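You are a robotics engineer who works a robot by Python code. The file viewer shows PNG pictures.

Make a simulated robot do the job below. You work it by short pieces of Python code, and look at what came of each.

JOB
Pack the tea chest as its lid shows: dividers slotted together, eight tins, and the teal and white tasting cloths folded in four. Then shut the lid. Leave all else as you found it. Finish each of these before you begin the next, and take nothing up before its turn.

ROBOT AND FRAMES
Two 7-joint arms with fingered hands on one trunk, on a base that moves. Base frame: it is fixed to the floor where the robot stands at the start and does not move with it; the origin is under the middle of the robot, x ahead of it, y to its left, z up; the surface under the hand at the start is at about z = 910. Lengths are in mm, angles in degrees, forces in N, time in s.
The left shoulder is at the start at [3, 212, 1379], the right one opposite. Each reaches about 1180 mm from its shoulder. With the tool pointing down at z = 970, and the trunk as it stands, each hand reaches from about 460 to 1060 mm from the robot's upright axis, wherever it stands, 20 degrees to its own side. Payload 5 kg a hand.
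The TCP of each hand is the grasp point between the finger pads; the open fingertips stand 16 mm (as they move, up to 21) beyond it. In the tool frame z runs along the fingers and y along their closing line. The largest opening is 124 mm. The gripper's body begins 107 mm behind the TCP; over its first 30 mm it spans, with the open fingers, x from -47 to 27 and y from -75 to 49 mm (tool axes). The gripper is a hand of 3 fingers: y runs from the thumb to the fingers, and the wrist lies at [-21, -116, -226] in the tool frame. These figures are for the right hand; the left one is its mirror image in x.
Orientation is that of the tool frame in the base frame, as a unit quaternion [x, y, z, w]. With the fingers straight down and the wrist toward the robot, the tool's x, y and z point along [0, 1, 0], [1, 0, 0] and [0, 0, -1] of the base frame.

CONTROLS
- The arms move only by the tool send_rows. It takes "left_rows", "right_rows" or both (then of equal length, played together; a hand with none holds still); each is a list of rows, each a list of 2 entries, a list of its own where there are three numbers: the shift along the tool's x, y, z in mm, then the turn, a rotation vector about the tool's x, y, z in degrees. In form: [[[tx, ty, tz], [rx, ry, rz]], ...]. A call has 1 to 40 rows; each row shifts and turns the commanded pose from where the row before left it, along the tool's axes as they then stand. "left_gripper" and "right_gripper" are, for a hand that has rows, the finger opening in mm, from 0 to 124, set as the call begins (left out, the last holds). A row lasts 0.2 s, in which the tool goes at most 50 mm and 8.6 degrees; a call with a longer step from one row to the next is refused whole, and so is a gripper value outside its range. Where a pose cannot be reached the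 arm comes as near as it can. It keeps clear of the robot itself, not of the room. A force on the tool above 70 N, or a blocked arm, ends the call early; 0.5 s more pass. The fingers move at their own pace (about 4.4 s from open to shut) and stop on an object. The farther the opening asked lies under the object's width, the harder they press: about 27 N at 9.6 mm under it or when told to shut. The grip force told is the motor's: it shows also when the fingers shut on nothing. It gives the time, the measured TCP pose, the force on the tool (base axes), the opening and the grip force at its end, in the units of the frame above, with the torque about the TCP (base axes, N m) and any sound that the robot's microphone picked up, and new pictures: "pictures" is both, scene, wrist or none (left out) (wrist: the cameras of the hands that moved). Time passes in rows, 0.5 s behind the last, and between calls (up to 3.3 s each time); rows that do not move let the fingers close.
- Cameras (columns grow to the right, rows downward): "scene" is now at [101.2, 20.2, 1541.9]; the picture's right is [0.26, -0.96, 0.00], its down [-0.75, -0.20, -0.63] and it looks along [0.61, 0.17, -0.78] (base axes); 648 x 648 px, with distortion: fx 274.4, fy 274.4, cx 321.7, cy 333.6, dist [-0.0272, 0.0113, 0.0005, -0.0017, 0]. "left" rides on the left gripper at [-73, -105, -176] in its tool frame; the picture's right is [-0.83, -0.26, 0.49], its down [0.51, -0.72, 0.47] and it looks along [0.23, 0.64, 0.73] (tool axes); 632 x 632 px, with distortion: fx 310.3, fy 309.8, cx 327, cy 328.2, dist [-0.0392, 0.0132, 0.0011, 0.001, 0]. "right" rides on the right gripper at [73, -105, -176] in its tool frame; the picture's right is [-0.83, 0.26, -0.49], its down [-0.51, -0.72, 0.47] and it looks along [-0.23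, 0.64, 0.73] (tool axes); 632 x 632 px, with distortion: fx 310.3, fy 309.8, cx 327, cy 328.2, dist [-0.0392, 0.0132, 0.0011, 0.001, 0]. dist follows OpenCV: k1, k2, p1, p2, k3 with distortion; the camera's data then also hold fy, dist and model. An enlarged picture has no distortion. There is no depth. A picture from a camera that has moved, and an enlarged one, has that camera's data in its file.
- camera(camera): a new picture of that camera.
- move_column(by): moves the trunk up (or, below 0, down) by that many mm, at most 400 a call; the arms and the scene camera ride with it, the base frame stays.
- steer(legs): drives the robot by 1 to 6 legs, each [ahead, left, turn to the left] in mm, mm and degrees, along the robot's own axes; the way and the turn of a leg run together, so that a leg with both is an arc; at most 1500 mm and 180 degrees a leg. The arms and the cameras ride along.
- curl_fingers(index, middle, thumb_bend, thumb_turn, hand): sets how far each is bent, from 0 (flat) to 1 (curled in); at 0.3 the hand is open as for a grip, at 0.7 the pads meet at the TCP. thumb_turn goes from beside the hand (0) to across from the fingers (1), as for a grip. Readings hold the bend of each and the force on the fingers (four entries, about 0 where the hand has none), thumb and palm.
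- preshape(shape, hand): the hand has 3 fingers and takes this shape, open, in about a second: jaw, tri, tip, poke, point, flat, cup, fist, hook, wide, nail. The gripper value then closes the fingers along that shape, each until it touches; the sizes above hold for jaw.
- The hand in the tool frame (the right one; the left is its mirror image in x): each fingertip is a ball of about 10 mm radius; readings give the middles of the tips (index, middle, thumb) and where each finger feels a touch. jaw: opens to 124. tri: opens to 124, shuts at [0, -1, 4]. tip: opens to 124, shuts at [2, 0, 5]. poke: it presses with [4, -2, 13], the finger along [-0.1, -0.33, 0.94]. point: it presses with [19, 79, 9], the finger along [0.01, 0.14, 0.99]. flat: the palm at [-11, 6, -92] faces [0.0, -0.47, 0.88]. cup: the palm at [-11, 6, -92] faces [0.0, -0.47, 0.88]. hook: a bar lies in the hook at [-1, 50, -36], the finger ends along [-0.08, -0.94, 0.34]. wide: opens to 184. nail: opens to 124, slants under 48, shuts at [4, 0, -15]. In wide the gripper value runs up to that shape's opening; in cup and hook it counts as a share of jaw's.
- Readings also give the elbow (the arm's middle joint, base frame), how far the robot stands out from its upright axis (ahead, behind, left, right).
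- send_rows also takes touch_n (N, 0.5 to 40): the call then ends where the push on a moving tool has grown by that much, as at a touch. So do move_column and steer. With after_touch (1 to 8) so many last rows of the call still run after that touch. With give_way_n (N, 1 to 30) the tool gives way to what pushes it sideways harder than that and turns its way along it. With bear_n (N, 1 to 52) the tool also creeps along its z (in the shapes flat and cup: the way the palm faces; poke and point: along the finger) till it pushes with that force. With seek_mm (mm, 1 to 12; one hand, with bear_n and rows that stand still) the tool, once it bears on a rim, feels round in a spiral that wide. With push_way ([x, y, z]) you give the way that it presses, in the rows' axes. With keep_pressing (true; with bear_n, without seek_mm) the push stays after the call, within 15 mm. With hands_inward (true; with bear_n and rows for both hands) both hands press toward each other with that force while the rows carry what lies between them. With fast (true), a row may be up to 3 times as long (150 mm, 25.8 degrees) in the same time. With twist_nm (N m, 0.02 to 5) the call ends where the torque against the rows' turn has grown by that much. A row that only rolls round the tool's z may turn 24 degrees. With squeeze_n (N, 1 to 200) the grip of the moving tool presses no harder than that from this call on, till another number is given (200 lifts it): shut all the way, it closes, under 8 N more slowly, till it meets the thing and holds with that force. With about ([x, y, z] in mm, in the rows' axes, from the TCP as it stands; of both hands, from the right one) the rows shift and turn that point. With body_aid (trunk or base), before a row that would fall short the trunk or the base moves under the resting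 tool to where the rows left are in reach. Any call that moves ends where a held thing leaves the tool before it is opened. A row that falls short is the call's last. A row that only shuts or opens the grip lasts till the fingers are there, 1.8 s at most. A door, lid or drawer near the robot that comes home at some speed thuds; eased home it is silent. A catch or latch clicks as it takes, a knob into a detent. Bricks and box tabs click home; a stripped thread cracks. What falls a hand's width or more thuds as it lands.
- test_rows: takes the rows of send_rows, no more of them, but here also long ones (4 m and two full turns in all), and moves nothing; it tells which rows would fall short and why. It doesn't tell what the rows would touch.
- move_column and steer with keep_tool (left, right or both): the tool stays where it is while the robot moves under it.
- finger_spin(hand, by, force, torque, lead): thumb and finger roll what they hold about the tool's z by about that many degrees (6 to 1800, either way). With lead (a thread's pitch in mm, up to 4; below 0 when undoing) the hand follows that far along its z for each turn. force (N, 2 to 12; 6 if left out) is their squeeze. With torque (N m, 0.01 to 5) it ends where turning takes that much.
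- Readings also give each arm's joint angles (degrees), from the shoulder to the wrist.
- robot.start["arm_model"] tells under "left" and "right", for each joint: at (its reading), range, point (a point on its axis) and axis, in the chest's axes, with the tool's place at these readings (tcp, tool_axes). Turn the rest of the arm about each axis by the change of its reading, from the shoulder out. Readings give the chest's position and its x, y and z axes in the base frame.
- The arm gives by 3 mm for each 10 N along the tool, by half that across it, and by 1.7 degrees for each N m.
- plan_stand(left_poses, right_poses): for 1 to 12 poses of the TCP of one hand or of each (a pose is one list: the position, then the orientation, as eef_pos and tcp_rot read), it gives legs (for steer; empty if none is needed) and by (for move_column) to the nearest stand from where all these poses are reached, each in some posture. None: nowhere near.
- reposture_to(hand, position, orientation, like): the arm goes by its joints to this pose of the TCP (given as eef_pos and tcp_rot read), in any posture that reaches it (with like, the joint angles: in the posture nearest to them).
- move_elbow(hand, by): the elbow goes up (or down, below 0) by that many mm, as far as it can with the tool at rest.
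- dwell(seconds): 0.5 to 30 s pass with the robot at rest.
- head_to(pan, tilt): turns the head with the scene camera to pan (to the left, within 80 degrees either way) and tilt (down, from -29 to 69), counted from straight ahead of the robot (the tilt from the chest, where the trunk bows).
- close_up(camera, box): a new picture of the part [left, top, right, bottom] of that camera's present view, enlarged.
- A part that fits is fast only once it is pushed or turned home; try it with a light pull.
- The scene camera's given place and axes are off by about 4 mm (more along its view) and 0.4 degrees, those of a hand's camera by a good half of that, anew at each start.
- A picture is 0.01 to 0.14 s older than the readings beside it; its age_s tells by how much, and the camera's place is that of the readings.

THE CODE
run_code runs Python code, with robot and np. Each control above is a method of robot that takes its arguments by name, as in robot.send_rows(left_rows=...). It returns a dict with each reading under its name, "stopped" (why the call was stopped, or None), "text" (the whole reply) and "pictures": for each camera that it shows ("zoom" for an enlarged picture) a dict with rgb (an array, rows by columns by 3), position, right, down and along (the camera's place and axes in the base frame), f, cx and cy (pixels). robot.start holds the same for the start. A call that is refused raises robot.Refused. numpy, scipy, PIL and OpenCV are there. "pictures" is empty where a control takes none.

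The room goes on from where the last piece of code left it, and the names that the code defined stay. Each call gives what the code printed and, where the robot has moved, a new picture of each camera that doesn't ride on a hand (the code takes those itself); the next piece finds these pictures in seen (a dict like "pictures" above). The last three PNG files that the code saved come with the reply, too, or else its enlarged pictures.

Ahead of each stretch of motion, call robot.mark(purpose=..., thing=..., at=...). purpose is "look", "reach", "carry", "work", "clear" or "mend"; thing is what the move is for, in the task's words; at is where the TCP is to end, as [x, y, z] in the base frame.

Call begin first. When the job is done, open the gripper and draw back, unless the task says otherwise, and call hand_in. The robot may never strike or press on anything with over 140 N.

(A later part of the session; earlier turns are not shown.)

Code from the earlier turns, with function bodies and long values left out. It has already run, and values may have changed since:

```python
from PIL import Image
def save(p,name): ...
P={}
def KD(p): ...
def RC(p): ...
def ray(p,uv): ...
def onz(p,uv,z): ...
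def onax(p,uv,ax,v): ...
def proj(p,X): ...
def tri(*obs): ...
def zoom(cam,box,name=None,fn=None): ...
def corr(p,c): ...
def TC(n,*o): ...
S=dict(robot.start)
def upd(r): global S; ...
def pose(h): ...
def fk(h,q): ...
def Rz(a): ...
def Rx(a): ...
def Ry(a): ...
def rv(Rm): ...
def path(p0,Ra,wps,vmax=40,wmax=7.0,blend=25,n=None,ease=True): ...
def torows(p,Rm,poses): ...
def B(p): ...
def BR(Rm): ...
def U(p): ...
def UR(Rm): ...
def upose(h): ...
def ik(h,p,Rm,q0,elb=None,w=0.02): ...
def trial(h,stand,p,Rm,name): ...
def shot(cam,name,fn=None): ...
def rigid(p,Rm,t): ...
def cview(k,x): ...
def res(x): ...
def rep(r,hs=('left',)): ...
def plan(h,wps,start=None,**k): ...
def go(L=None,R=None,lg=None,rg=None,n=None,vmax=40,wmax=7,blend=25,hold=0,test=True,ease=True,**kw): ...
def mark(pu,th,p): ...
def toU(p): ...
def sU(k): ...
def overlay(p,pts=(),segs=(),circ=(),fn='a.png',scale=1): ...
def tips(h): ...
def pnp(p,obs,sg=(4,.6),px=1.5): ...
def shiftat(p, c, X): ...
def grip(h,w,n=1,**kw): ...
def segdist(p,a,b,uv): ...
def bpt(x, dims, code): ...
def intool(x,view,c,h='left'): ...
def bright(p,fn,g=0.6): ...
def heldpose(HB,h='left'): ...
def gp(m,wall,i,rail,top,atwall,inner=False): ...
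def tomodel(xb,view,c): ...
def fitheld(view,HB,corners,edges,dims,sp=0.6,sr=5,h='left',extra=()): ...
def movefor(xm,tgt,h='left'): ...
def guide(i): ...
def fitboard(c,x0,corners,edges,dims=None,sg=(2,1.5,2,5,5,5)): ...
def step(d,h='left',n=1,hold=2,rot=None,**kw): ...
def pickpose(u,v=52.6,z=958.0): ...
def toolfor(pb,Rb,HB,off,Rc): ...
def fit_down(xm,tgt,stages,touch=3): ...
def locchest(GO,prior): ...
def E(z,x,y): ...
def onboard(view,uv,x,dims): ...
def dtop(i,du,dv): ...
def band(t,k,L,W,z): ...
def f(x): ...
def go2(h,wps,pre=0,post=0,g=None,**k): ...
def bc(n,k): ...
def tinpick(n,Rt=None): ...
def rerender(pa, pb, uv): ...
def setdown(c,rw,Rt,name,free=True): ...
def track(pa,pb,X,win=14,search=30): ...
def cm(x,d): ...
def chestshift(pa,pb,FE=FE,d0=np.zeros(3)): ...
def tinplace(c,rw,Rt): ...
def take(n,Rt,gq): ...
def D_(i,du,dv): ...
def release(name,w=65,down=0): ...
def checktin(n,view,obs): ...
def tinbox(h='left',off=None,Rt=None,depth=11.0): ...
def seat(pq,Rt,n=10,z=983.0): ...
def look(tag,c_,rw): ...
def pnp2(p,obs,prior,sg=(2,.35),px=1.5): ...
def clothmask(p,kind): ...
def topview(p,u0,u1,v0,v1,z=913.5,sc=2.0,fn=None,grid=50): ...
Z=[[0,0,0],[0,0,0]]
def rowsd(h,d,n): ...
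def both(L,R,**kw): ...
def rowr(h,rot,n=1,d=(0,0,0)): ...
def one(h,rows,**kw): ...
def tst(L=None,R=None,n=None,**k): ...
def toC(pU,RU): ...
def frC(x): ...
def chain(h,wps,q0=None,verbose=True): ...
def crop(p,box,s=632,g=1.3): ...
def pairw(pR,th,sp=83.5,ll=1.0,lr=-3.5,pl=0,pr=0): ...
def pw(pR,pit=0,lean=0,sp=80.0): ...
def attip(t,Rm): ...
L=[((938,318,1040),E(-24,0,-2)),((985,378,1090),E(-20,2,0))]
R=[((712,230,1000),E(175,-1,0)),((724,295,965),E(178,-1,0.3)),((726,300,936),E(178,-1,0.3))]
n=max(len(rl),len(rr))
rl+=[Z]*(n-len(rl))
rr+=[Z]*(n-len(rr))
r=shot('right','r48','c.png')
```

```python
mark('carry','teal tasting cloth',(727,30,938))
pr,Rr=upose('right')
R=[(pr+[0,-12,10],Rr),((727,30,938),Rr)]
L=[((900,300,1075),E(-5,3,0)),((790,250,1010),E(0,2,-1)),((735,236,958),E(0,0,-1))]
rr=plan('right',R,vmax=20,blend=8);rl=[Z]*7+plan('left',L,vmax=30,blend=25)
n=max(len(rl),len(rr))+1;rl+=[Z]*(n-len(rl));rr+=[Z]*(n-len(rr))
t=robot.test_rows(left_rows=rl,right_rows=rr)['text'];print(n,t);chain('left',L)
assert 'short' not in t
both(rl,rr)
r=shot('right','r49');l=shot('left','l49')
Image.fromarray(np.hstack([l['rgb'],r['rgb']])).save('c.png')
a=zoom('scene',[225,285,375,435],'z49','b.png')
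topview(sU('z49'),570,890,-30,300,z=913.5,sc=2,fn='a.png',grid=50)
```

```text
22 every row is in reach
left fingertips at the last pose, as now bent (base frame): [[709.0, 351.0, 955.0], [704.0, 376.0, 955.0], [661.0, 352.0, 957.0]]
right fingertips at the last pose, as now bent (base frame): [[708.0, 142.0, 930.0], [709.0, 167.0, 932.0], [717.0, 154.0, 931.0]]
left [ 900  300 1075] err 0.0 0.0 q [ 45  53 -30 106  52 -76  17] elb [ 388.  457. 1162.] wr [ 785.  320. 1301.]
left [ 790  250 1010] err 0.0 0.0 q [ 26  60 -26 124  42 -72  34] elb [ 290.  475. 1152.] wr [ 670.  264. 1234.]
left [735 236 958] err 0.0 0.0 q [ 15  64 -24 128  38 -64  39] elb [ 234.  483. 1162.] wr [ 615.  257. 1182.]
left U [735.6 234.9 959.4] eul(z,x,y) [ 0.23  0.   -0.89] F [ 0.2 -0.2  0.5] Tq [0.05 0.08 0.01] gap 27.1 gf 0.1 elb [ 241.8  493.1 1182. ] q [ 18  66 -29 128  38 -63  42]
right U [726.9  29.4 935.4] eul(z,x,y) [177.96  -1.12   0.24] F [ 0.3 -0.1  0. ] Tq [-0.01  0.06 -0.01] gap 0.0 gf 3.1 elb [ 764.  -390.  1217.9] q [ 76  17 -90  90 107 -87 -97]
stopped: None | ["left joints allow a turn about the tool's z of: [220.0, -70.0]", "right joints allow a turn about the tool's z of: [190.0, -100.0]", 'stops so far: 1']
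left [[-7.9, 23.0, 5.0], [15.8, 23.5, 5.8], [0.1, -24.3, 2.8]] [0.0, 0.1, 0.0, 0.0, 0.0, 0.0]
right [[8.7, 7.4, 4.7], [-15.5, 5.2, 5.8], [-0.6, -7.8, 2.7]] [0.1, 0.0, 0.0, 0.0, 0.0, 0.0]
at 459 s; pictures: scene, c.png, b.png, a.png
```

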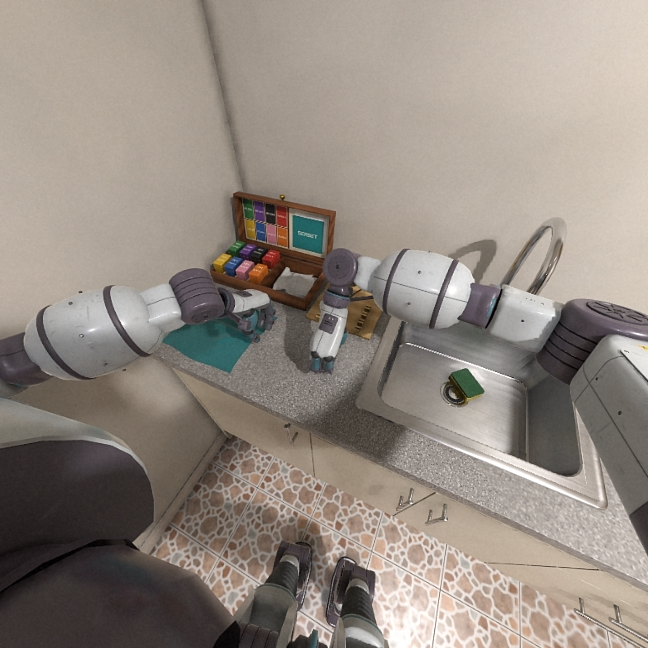

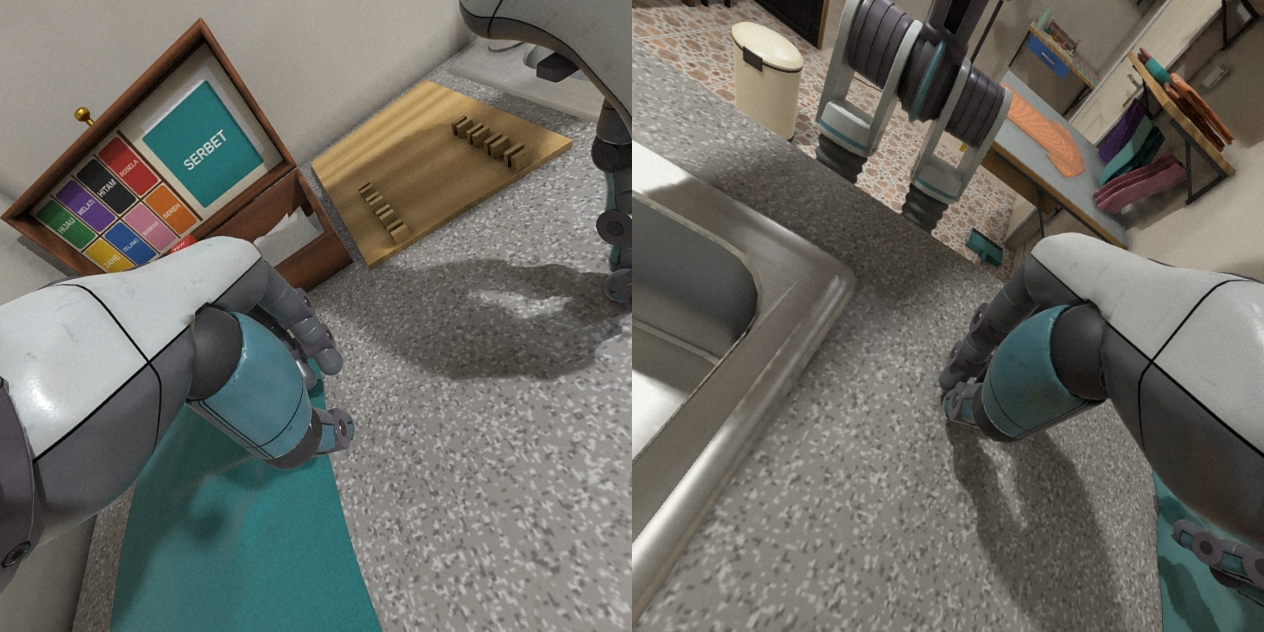

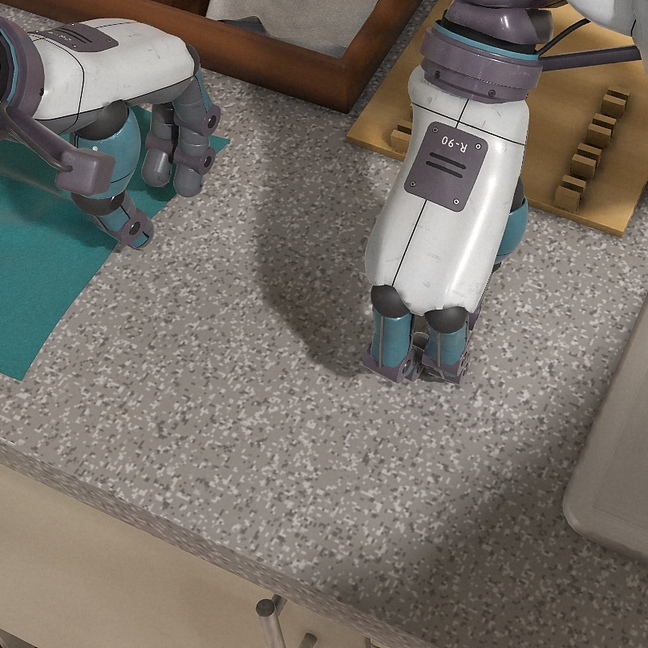

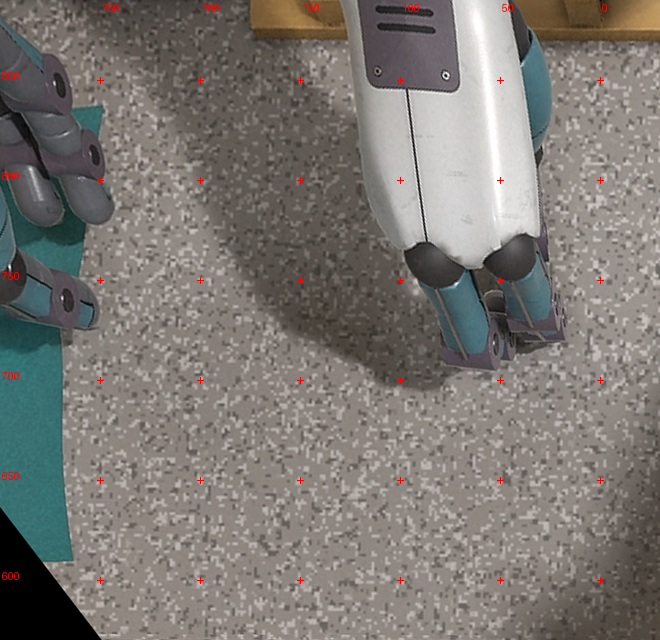

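```python
mark('mend','teal tasting cloth',(728,298,928))
r=upd(robot.move_elbow(hand='left',by=-190));rep(r,('left',))
topview(toU(shot('left','l50')),570,890,220,560,z=917,sc=2,fn='a.png',grid=50)
chain('left',[((728,298,930),E(0,2,-1)),((728,160,928),E(0,2,-1)),((728,35,928),E(0,2,-1))])
```

```text
left U [734.7 235.2 959.4] eul(z,x,y) [ 0.07 -0.01 -1.06] F [ 0.1 -0.3  0. ] Tq [0.06 0.05 0.02] gap 27.1 gf 0.0 elb [222.5 345.4 998.1] q [  5  37  -1 128  33 -81  14]
stopped: None | ['stops so far: 1']
left [728 298 930] err 0.0 0.0 q [  1  40   3 123  36 -75   9] elb [ 191.  360. 1012.] wr [ 608.  312. 1154.]
left [728 160 928] err 0.0 0.0 q [  5  30  -9 131  20 -83  17] elb [226. 293. 963.] wr [ 608.  174. 1152.]
left [728  35 928] err 0.0 0.0 q [  8  20 -23 133   6 -91  21] elb [264. 215. 928.] wr [ 608.   49. 1152.]
at 461 s; pictures: scene, a.png
```

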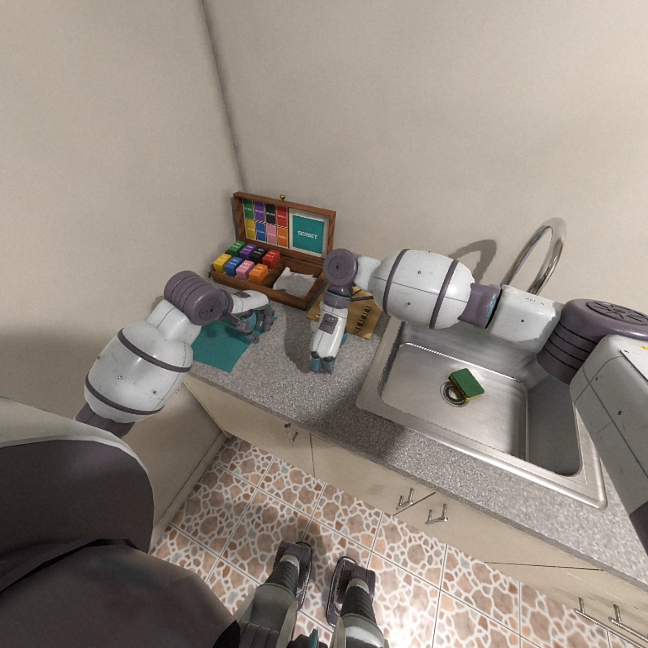

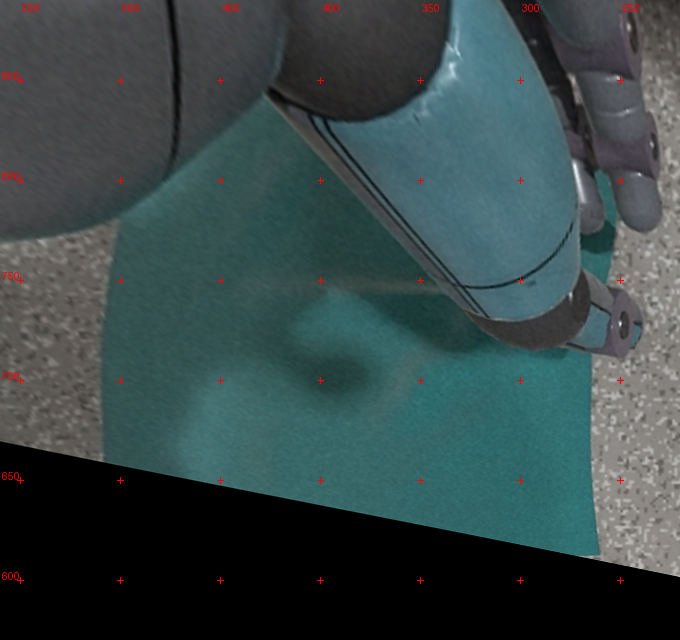

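```python
go(L=[((726,285,950),E(0,0,-1)),((724,294,932),E(0,0,-1))],R=[((727,10,962),E(179,-1,0.3)),((727,-58,972),E(180,-1,0.3))],lg=44,rg=34,vmax=20,blend=10)
one('left',[Z]*4,bear_n=6)
mark('carry','teal tasting cloth',(724,38,927))
one('left',plan('left',[(upose('left')[0]+[0,-256,0],upose('left')[1])],vmax=18),bear_n=6)
a=zoom('scene',[225,285,375,435],'z51','b.png')
topview(sU('z51'),570,890,-30,330,z=913.5,sc=2,fn='a.png',grid=50)
r=shot('right','r51');l=shot('left','l51')
Image.fromarray(np.hstack([l['rgb'],r['rgb']])).save('c.png')
```

```text
left U [723.9 293.8 932.5] eul(z,x,y) [ 0.07 -0.01 -1.06] F [ 0.2 -0.4  0.4] Tq [0.07 0.08 0.03] gap 43.8 gf 0.0 elb [ 187.4  359.6 1012. ] q [  0  40   5 124  38 -75   9]
right U [726.5 -58.2 972.1] eul(z,x,y) [-179.93   -0.94    0.41] F [-0.1 -0.1 -0.1] Tq [ 0.    0.   -0.01] gap 33.0 gf 0.0 elb [ 759.  -473.3 1240. ] q [ 78  27 -89 101 109 -90 -98]
stopped: None | ["left joints allow a turn about the tool's z of: [210.0, -140.0]", "right joints allow a turn about the tool's z of: [190.0, -100.0]", 'stops so far: 1']
left U [723.7 294.1 926.8] eul(z,x,y) [ 0.07  0.   -0.89] F [-0.1  0.   7.9] Tq [0.03 0.32 0.01] gap 44.1 gf 0.1 elb [ 186.5  358.5 1011.1] q [  0  40   4 123  38 -74   9]
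stopped: None | ["left joints allow a turn about the tool's z of: [210.0, -140.0]", 'stops so far: 1']
[[-9.2, 31.4, 4.6], [16.3, 31.2, 5.7], [0.3, -32.7, 3.6]] [0.0, 0.0, 0.0, 0.0, 7.2, 0.0]
left U [724.8  38.4 927.9] eul(z,x,y) [-0.09  0.08 -0.98] F [-0.4  1.6  4.9] Tq [-0.01  0.19 -0.07] gap 43.3 gf 0.1 elb [259.7 230.4 932.9] q [  8  22 -22 134   9 -89  23]
stopped: None | ["left joints allow a turn about the tool's z of: [170.0, -60.0]", 'stops so far: 1']
[[-9.0, 31.7, 4.6], [16.3, 31.2, 5.7], [-1.8, -31.1, 2.7]] [0.0, 0.1, 0.1, 0.0, 4.1, 0.1]
at 468 s; pictures: scene, b.png, a.png, c.png
```

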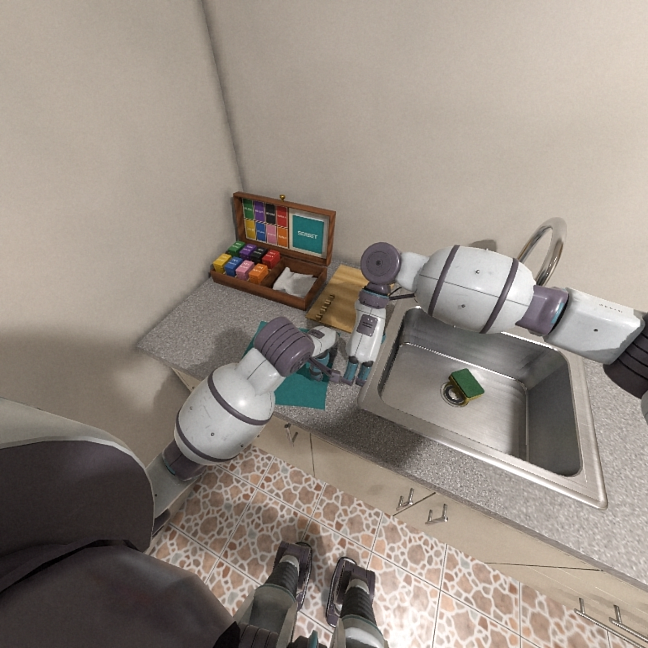

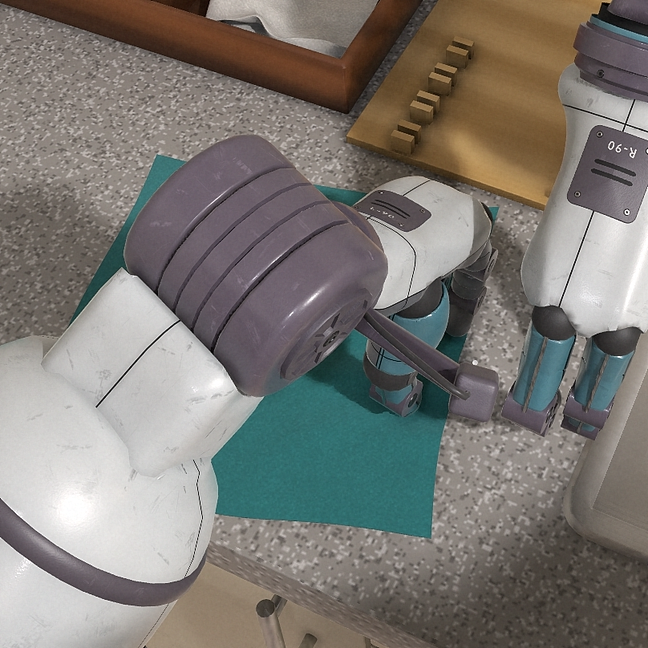

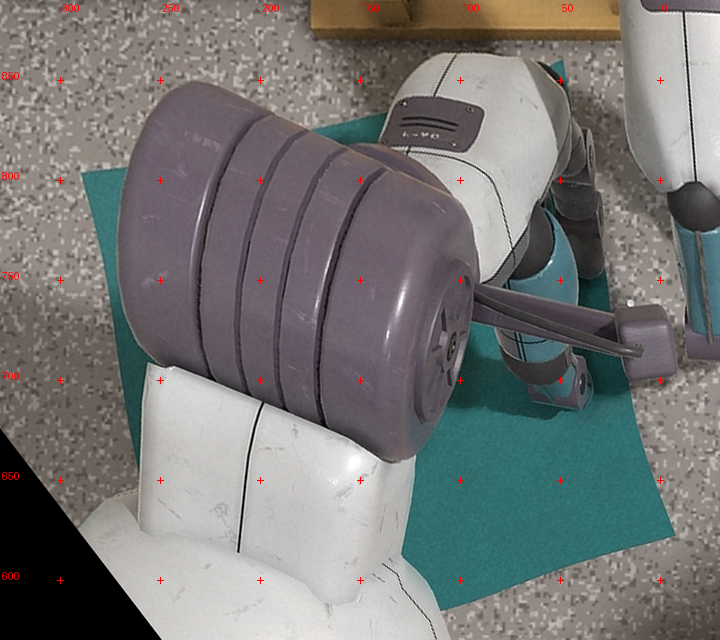

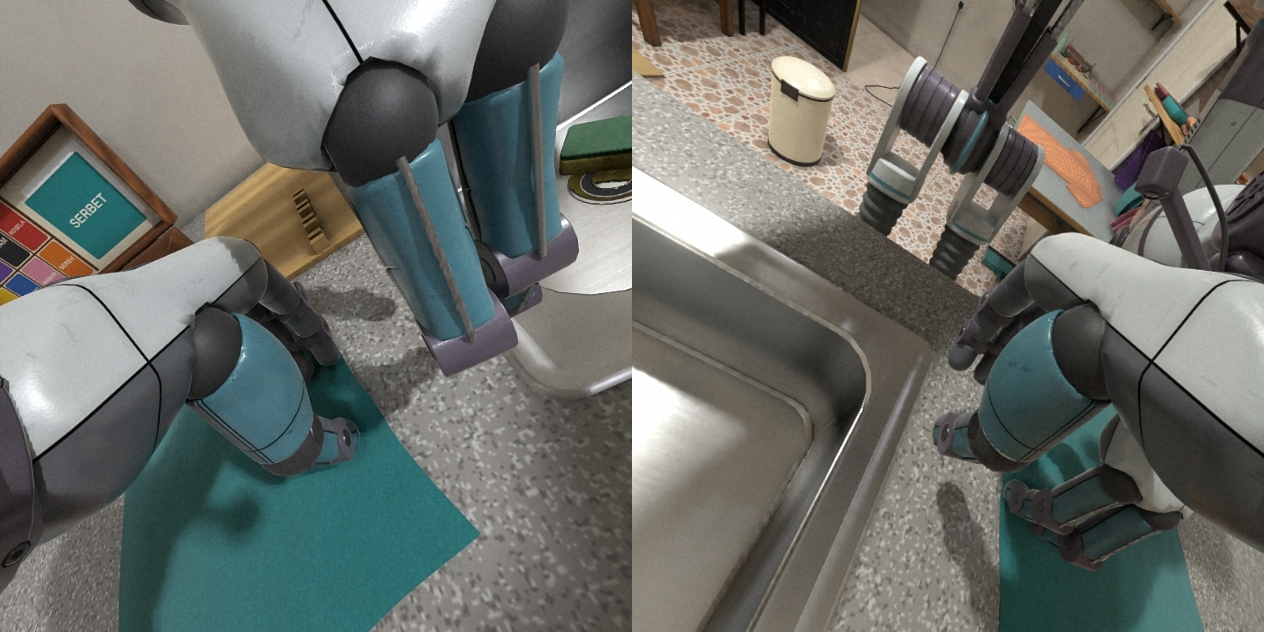

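```python
mark('reach','teal tasting cloth',(690,240,945))
L=[((724,44,948),E(1,0,-1)),((700,200,958),E(11,0,-0.5)),((690,239,945),E(13,0,-0.3))]
R=[((728,-50,972),E(182,-1,0.3)),((734,25,960),E(191,-1,0.3)),((735.5,42.5,945),E(193,-1,0.2))]
go(L=L,R=R,lg=32,rg=32,vmax=28,blend=12,hold=1)
a=zoom('scene',[225,285,375,435],'z52','b.png')
topview(sU('z52'),540,890,-30,330,z=913.5,sc=2,fn='a.png',grid=50)
r=shot('right','r52');l=shot('left','l52')
topview(toU(l),540,890,-30,330,z=917,sc=1.8,fn='c.png',grid=50);A=np.array(Image.open('c.png'))
topview(toU(r),540,890,-30,330,z=917,sc=1.8,fn='c.png',grid=50);Image.fromarray(np.hstack([A,np.array(Image.open('c.png'))])).save('c.png')
```

```text
left U [688.8 238.4 942.3] eul(z,x,y) [13.35 -0.29 -0.19] F [ 0.3 -0.2  0.4] Tq [0.04 0.08 0.03] gap 31.0 gf 0.2 elb [178.1 304.3 973.9] q [ -2  32   2 134  22 -86  23]
right U [736.2  42.7 944.9] eul(z,x,y) [-167.22   -1.15    0.48] F [ 0.   0.1 -0.1] Tq [-0.02  0.01  0.  ] gap 31.5 gf 0.0 elb [ 768.9 -348.3 1229.8] q [  78   12  -91   86  107  -95 -109]
stopped: None | ["left joints allow a turn about the tool's z of: [240.0, -100.0]", "right joints allow a turn about the tool's z of: [200.0, -80.0]", 'stops so far: 1']
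at 471 s; pictures: scene, b.png, a.png, c.png
```

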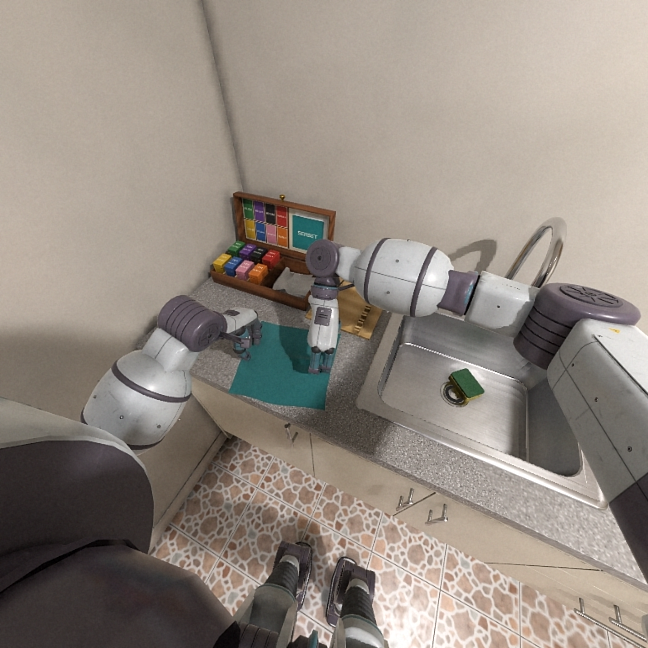

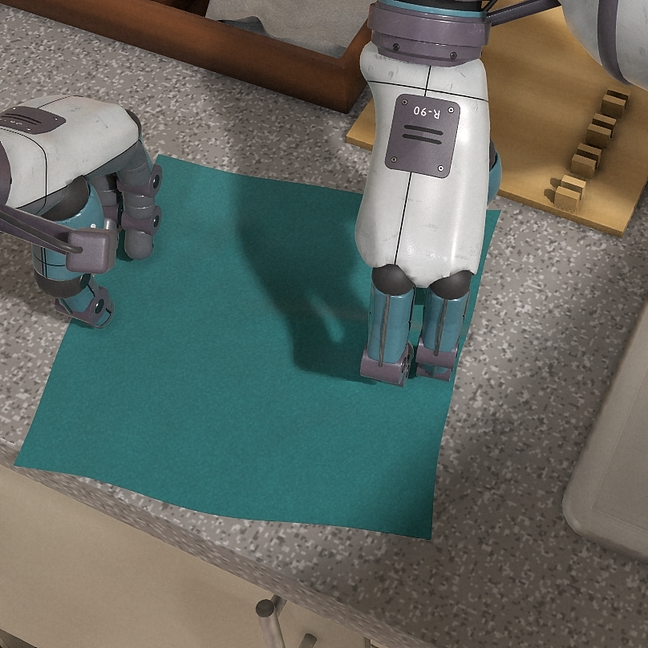

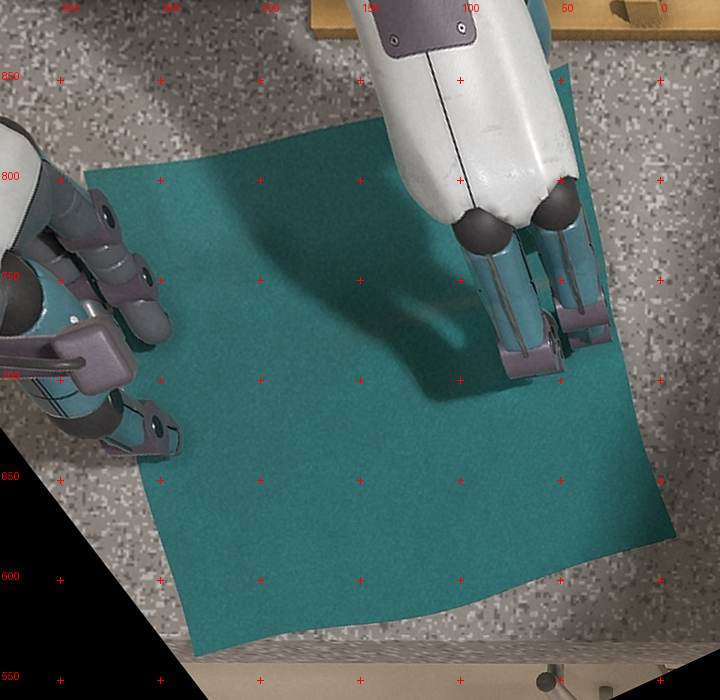

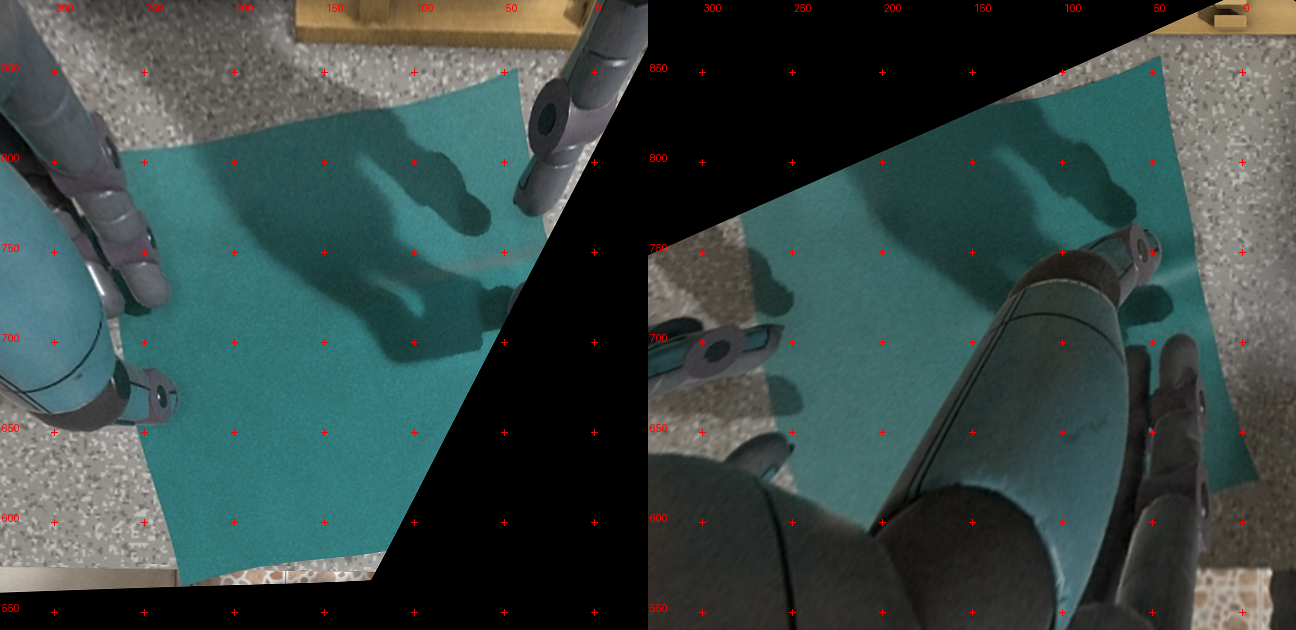

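```python
mark('reach','teal tasting cloth',(692,234,928))
go(L=[((692,234,933),E(13,0,0))],R=[((736,44,933),E(193,-0.5,0.2))],n=3)
both([Z]*6,[Z]*6,bear_n=7.5);print(tips('left'),tips('right'))
```

```text
left U [692.4 233.6 933.4] eul(z,x,y) [12.84 -0.19 -0.13] F [ 0.2 -0.2  0.3] Tq [0.04 0.06 0.01] gap 31.0 gf 0.1 elb [178.6 301.  972.2] q [ -2  32   1 133  21 -84  23]
right U [735.8  43.3 933. ] eul(z,x,y) [-166.75   -0.54    0.19] F [-0.1 -0.4  0. ] Tq [ 0.05 -0.01 -0.03] gap 31.5 gf 0.1 elb [ 766.9 -342.8 1223.9] q [  78   11  -92   84  107  -95 -110]
stopped: None | ["left joints allow a turn about the tool's z of: [240.0, -100.0]", "right joints allow a turn about the tool's z of: [200.0, -80.0]", 'stops so far: 1']
left U [691.4 233.5 927.2] eul(z,x,y) [12.84  0.1   0.06] F [0.9 0.8 9.3] Tq [ 0.04  0.17 -0.01] gap 33.3 gf 0.0 elb [176.3 299.4 971.8] q [ -2  32   1 132  21 -84  23]
right U [735.5  43.9 926.4] eul(z,x,y) [-166.75   -0.51    0.35] F [ 0.2 -0.3  9.3] Tq [-0.01 -0.11 -0.06] gap 32.1 gf 0.1 elb [ 765.3 -341.3 1220. ] q [  77   11  -92   84  106  -95 -110]
stopped: None | ["left joints allow a turn about the tool's z of: [240.0, -100.0]", "right joints allow a turn about the tool's z of: [200.0, -80.0]", 'stops so far: 1']
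left [[-9.0, 26.1, 4.2], [16.3, 24.8, 4.8], [0.4, -25.8, 3.3]] [0.0, 0.0, 0.0, 0.0, 5.8, 0.0]
right [[9.2, 24.3, 4.2], [-14.2, 24.9, 5.3], [-0.2, -26.9, 4.4]] [0.0, 0.1, 0.0, 0.0, 4.8, 0.1]
[array([718.9, 230.5, 923. ]), array([712. , 254.9, 922.4]), array([666.2, 228.1, 923.9])] [array([713.9,  29.4, 922. ]), array([708. ,  52.1, 921.1]), array([761.6,  50.3, 922.2])]
at 473 s; pictures: scene
```

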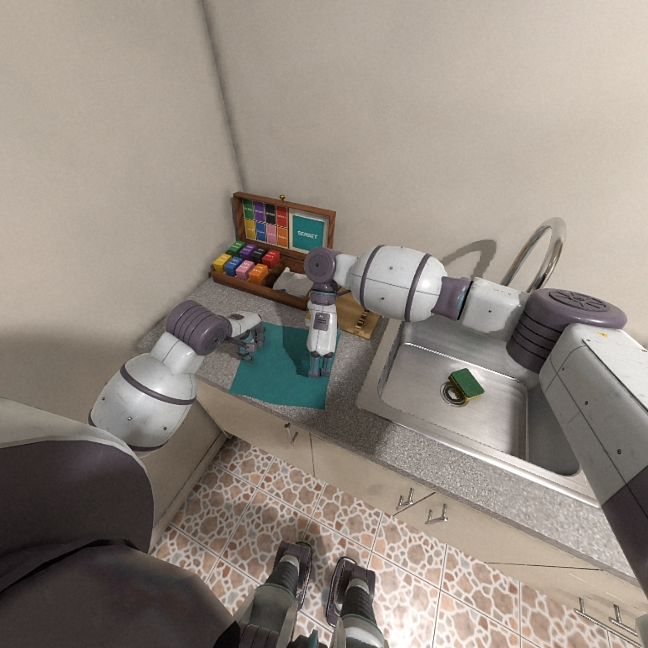

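```python
mark('work','teal tasting cloth',(692,234,927))
both(rowr('left',(0,0.25,0),1)+[Z]*8,rowr('right',(0,-0.25,0),1)+[Z]*8,bear_n=8,left_gripper=0,right_gripper=0,squeeze_n=20)
a=zoom('scene',[225,285,375,435],'z53');topview(sU('z53'),540,890,-30,330,z=913.5,sc=2,fn='a.png',grid=50)
mark('carry','teal tasting cloth',(692,234,955))
both(rowsd('left',(0,0,28),4)+[Z],rowsd('right',(0,0,28),4)+[Z])
a=zoom('scene',[225,285,375,435],'z54','b.png')
r=shot('right','r54');l=shot('left','l54')
Image.fromarray(np.hstack([l['rgb'],r['rgb']])).save('c.png')
```

```text
left U [691.7 233.  927.8] eul(z,x,y) [12.68  0.06  0.32] F [-0.4 -1.1  7.6] Tq [-0.01  0.11  0.01] gap 0.0 gf 19.6 elb [178.3 300.1 971.8] q [ -2  32   1 132  21 -84  23]
right U [735.8  43.8 926.8] eul(z,x,y) [-166.75   -0.54    0.61] F [2.1 0.8 7. ] Tq [ 0.04 -0.06 -0.03] gap 0.0 gf 20.2 elb [ 765.  -342.6 1219.7] q [  77   11  -92   84  106  -95 -110]
stopped: None | ["left joints allow a turn about the tool's z of: [240.0, -100.0]", "right joints allow a turn about the tool's z of: [200.0, -80.0]", 'stops so far: 1']
left [[-9.8, 5.0, 4.7], [15.9, 2.8, 4.9], [-0.1, -8.2, 3.8]] [0.1, 0.0, 0.0, 0.1, 1.1, 0.0]
right [[7.8, 2.7, 5.1], [-15.8, 1.9, 5.3], [-1.1, -10.0, 3.5]] [0.0, 0.1, 0.0, 0.0, 3.9, 0.1]
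left U [692.1 233.5 953.3] eul(z,x,y) [12.84  0.13  0.22] F [ 0.2 -0.1  0. ] Tq [0.03 0.06 0.01] gap 0.0 gf 20.3 elb [191.  308.1 975. ] q [  0  32   2 134  22 -88  24]
right U [736.7  44.  952.6] eul(z,x,y) [-166.75   -0.51    0.35] F [ 0.   0.2 -0.3] Tq [-0.05  0.03  0.01] gap 0.0 gf 3.1 elb [ 768.8 -344.2 1229.9] q [  78   12  -90   86  107  -96 -108]
stopped: None | ["left joints allow a turn about the tool's z of: [240.0, -90.0]", "right joints allow a turn about the tool's z of: [200.0, -80.0]", 'stops so far: 1']
left [[-8.6, 5.0, 4.6], [15.9, 2.8, 4.9], [0.6, -7.9, 4.6]] [0.0, 0.0, 0.0, 0.0, 0.0, 0.1]
right [[8.1, 6.0, 5.3], [-15.6, 5.6, 5.3], [-2.2, -9.2, 4.3]] [0.1, 0.0, 0.1, 0.0, 0.0, 0.1]
at 478 s; pictures: scene, a.png, b.png, c.png
```

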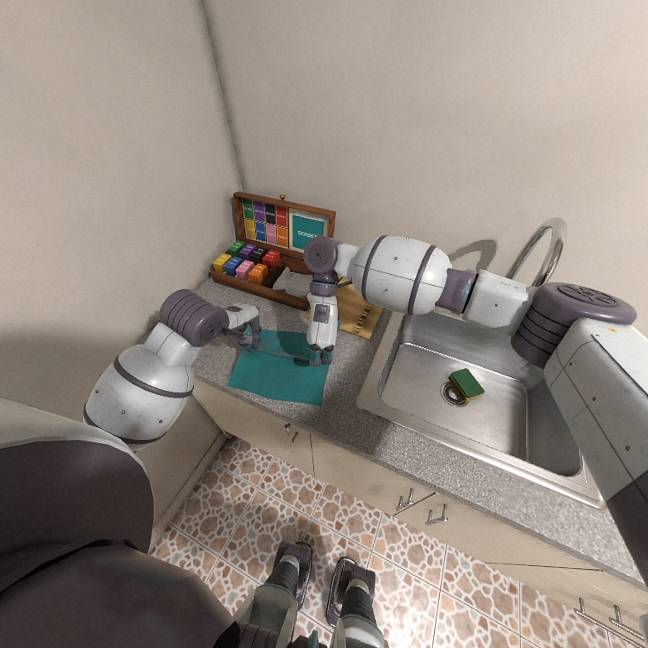

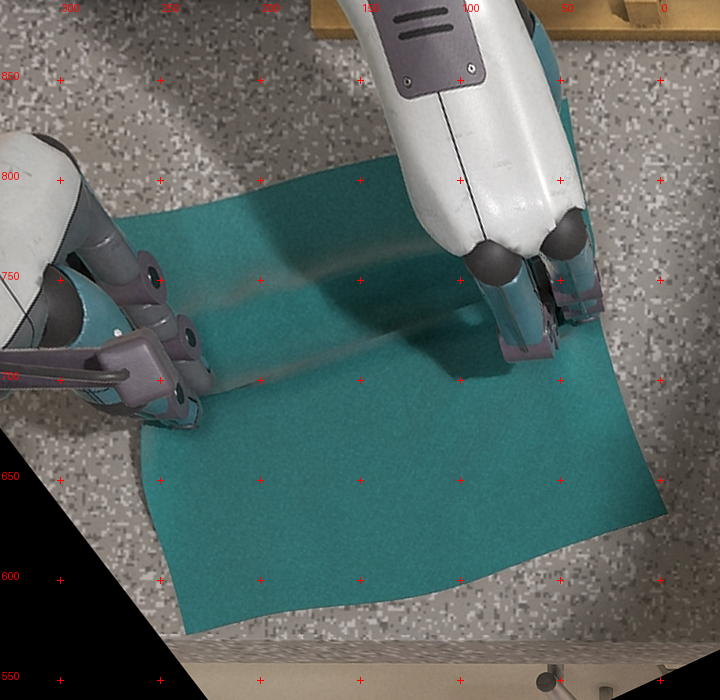

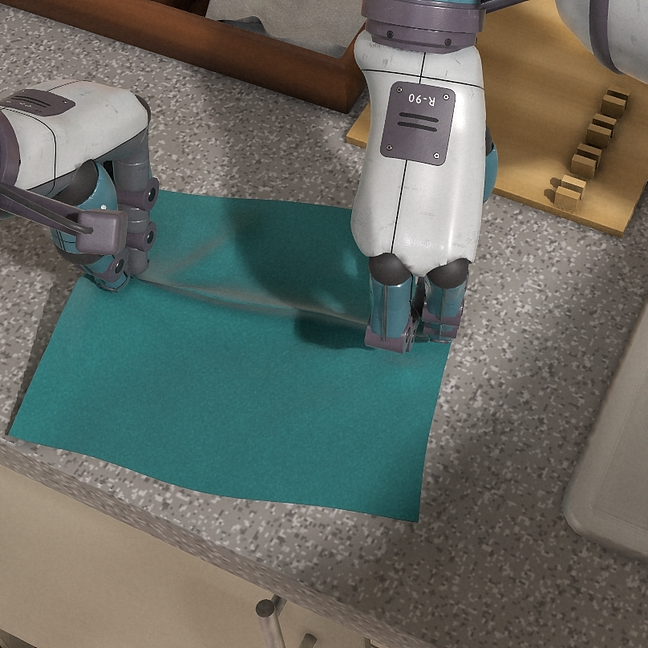

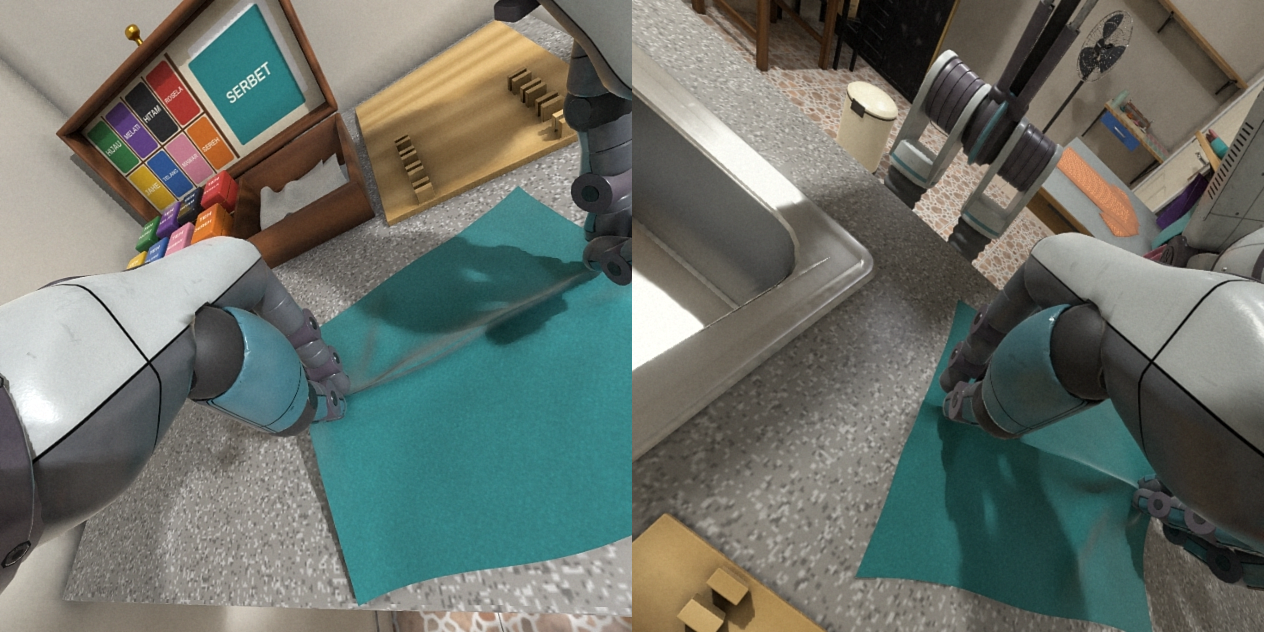

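```python
a=zoom('left',[520,200,632,312],'zl55');b=zoom('right',[260,340,380,460],'zr55')
Image.fromarray(np.hstack([a['rgb'],b['rgb']])).point(lambda x:min(255,x*1.6)).save('a.png')
a=zoom('scene',[300,345,340,385],'z55');bright(a,'b.png',1.5)
topview(toU(P['r54']),560,880,-30,330,z=917,sc=2,fn='c.png',grid=50)
```

```text
at 482 s; pictures: a.png, b.png, c.png
```

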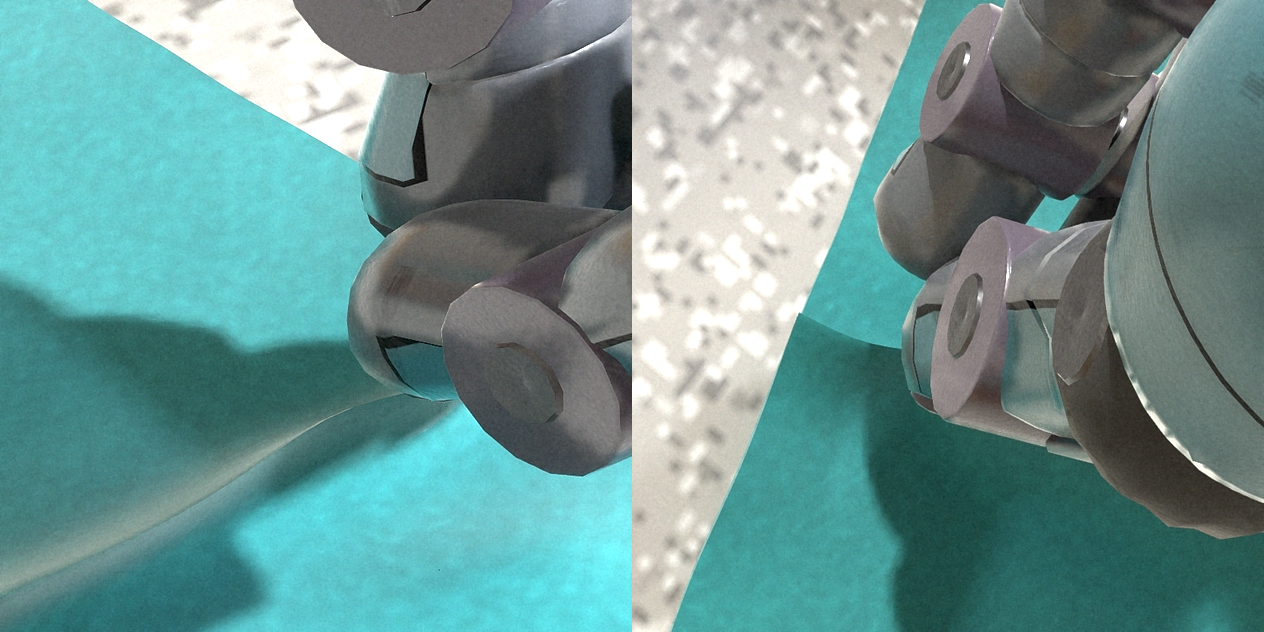

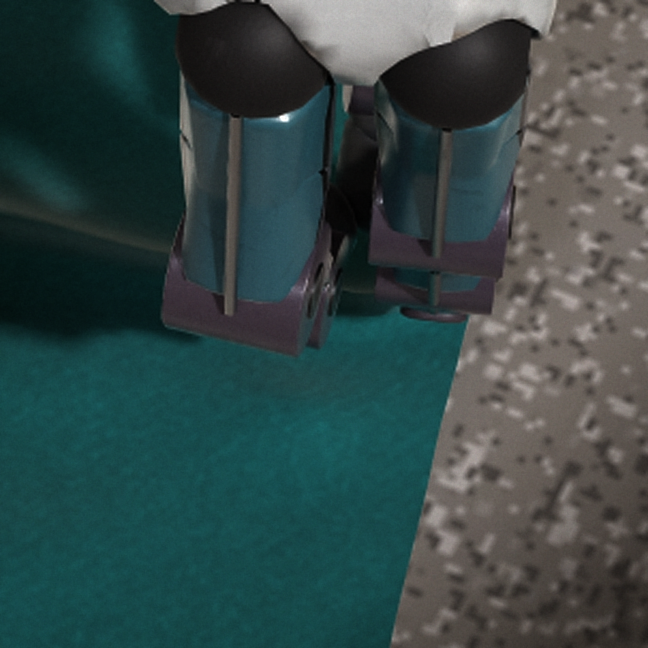

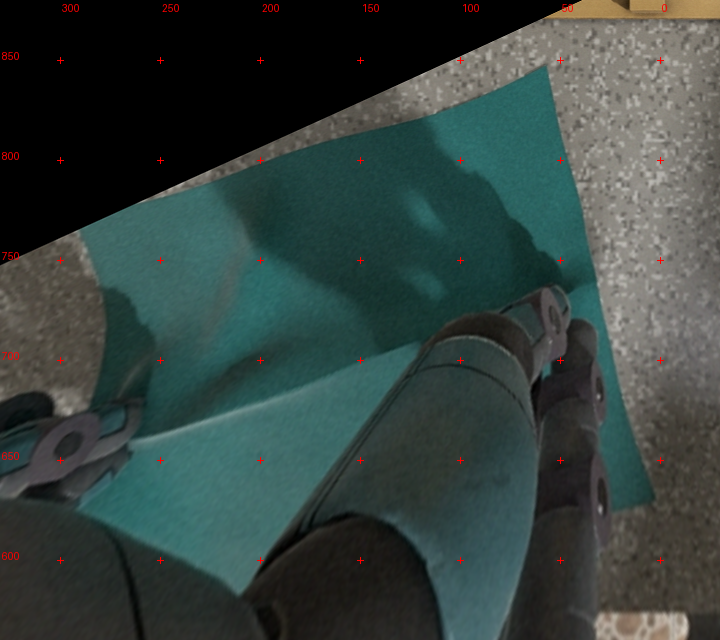

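```python
mark('mend','teal tasting cloth',(731,57,927))
go2('right',[((732,55,950),E(193,-0.8,0.5)),((731.5,57,933),E(193,-0.8,0.5))],pre=3,g=34,vmax=8,blend=4)
one('right',[Z]*5,bear_n=7);print(tips('right'))
a=zoom('left',[500,190,632,322],'zl56');b=zoom('right',[260,340,400,480],'zr56')
Image.fromarray(np.hstack([a['rgb'],b['rgb']])).point(lambda x:min(255,x*1.5)).save('a.png')
```

```text
right U [731.   56.8 931.7] eul(z,x,y) [-166.75   -0.6     0.7 ] F [ 0.3 -0.1 -0.2] Tq [ 0.    0.07 -0.01] gap 34.5 gf 0.0 elb [ 766.1 -331.6 1220.9] q [  77   10  -92   84  106  -95 -109]
stopped: None | ["right joints allow a turn about the tool's z of: [200.0, -80.0]", 'stops so far: 1']
right U [730.6  56.8 926.5] eul(z,x,y) [-166.75   -0.51    0.35] F [-0.4 -0.4  8.2] Tq [-0.18  0.24  0.  ] gap 33.6 gf 0.1 elb [ 764.2 -330.3 1218. ] q [  77   10  -92   83  106  -95 -109]
stopped: None | ["right joints allow a turn about the tool's z of: [200.0, -80.0]", 'stops so far: 1']
[[8.0, 25.9, 4.9], [-15.0, 27.2, 4.8], [0.5, -28.0, 3.0]] [6.6, 0.0, 0.0, 0.1, 0.0, 0.1]
[array([707.2,  43.1, 921.4]), array([700.7,  65.2, 921.7]), array([758. ,  62.8, 923.7])]
at 487 s; pictures: scene, a.png
```

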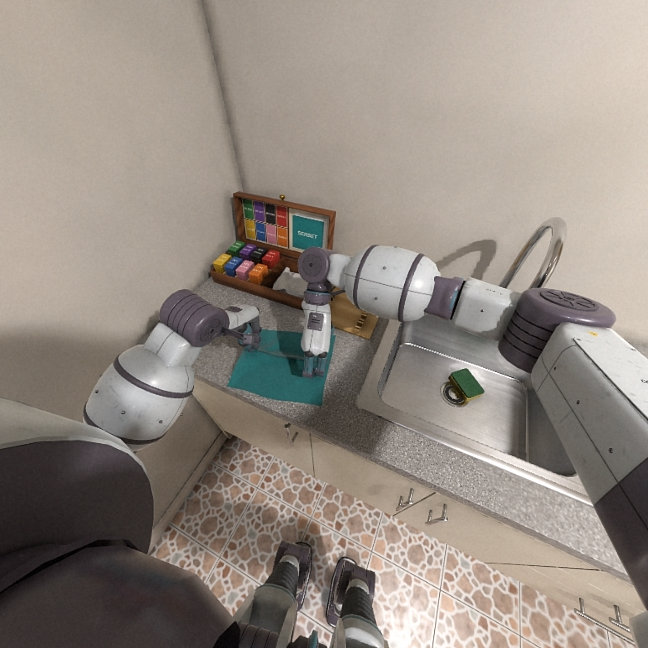

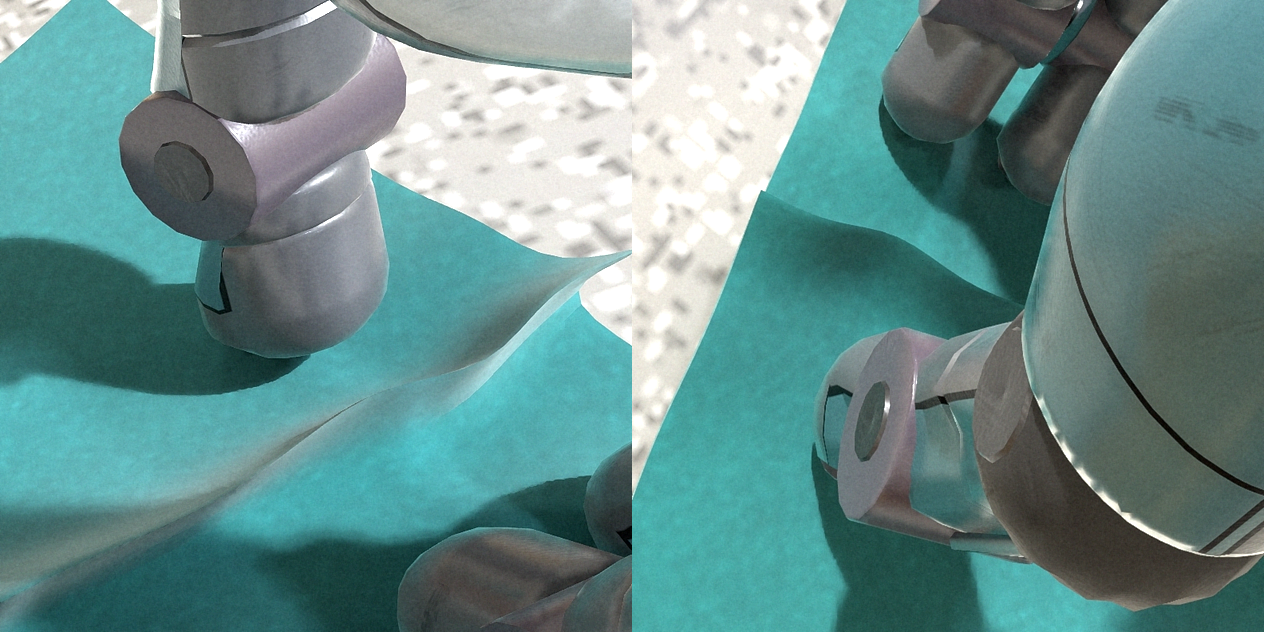

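```python
one('right',rowr('right',(-0.2,0.8,0),1)+[Z]*2,bear_n=7)
one('right',[Z]*9,bear_n=7,g=0,squeeze_n=20)
a=zoom('left',[500,190,632,322],'zl57')
one('right',rowsd('right',(0,0,27),4)+[Z]*2);rep(S,('left',))
b=zoom('left',[480,170,632,322],'zl58')
Image.fromarray(np.hstack([a['rgb'],b['rgb']])).point(lambda x:min(255,x*1.5)).save('a.png')
a=zoom('scene',[225,285,375,435],'z58','b.png')
```

```text
right U [731.1  57.2 926.4] eul(z,x,y) [-167.07   -0.38   -0.25] F [0.6 0.3 6.9] Tq [-0.06 -0.1  -0.05] gap 34.7 gf 0.1 elb [ 763.2 -329.  1217. ] q [  77   10  -92   83  106  -95 -109]
stopped: None | ["right joints allow a turn about the tool's z of: [200.0, -80.0]", 'stops so far: 1']
[[9.0, 27.7, 5.0], [-14.9, 26.1, 4.8], [0.5, -28.0, 3.0]] [2.4, 0.0, 0.0, 0.1, 4.1, 0.0]
right U [731.8  57.2 926.7] eul(z,x,y) [-167.07   -0.51   -0.06] F [ 2.3 -0.1  6.6] Tq [-0.02 -0.11 -0.02] gap 0.0 gf 19.8 elb [ 763.2 -329.  1217. ] q [  77   10  -91   83  106  -95 -109]
stopped: None | ["right joints allow a turn about the tool's z of: [200.0, -80.0]", 'stops so far: 1']
[[10.0, 4.2, 4.8], [-15.3, 1.9, 4.8], [-0.8, -13.0, 4.8]] [0.0, 0.0, 0.0, 0.1, 6.3, 0.0]
right U [731.4  57.6 950.1] eul(z,x,y) [-167.07   -0.45   -0.16] F [ 0.   0.2 -0.5] Tq [-0.01  0.07 -0.02] gap 0.0 gf 20.4 elb [ 766.9 -331.6 1226.1] q [  78   10  -90   84  107  -96 -108]
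stopped: None | ["right joints allow a turn about the tool's z of: [200.0, -80.0]", 'stops so far: 1']
[[10.0, 4.2, 4.8], [-15.3, 1.9, 4.8], [-0.5, -12.0, 3.2]] [0.0, 0.0, 0.0, 0.0, 0.0, 0.0]
left U [692.  233.5 952.9] eul(z,x,y) [12.84  0.13  0.22] F [ 0.3 -0.8  0.2] Tq [0.07 0.04 0.03] gap 0.0 gf 20.3 elb [191.1 308.2 973.9] q [  0  32   2 134  22 -88  23]
stopped: None | ["right joints allow a turn about the tool's z of: [200.0, -80.0]", 'stops so far: 1']
at 497 s; pictures: scene, a.png, b.png
```

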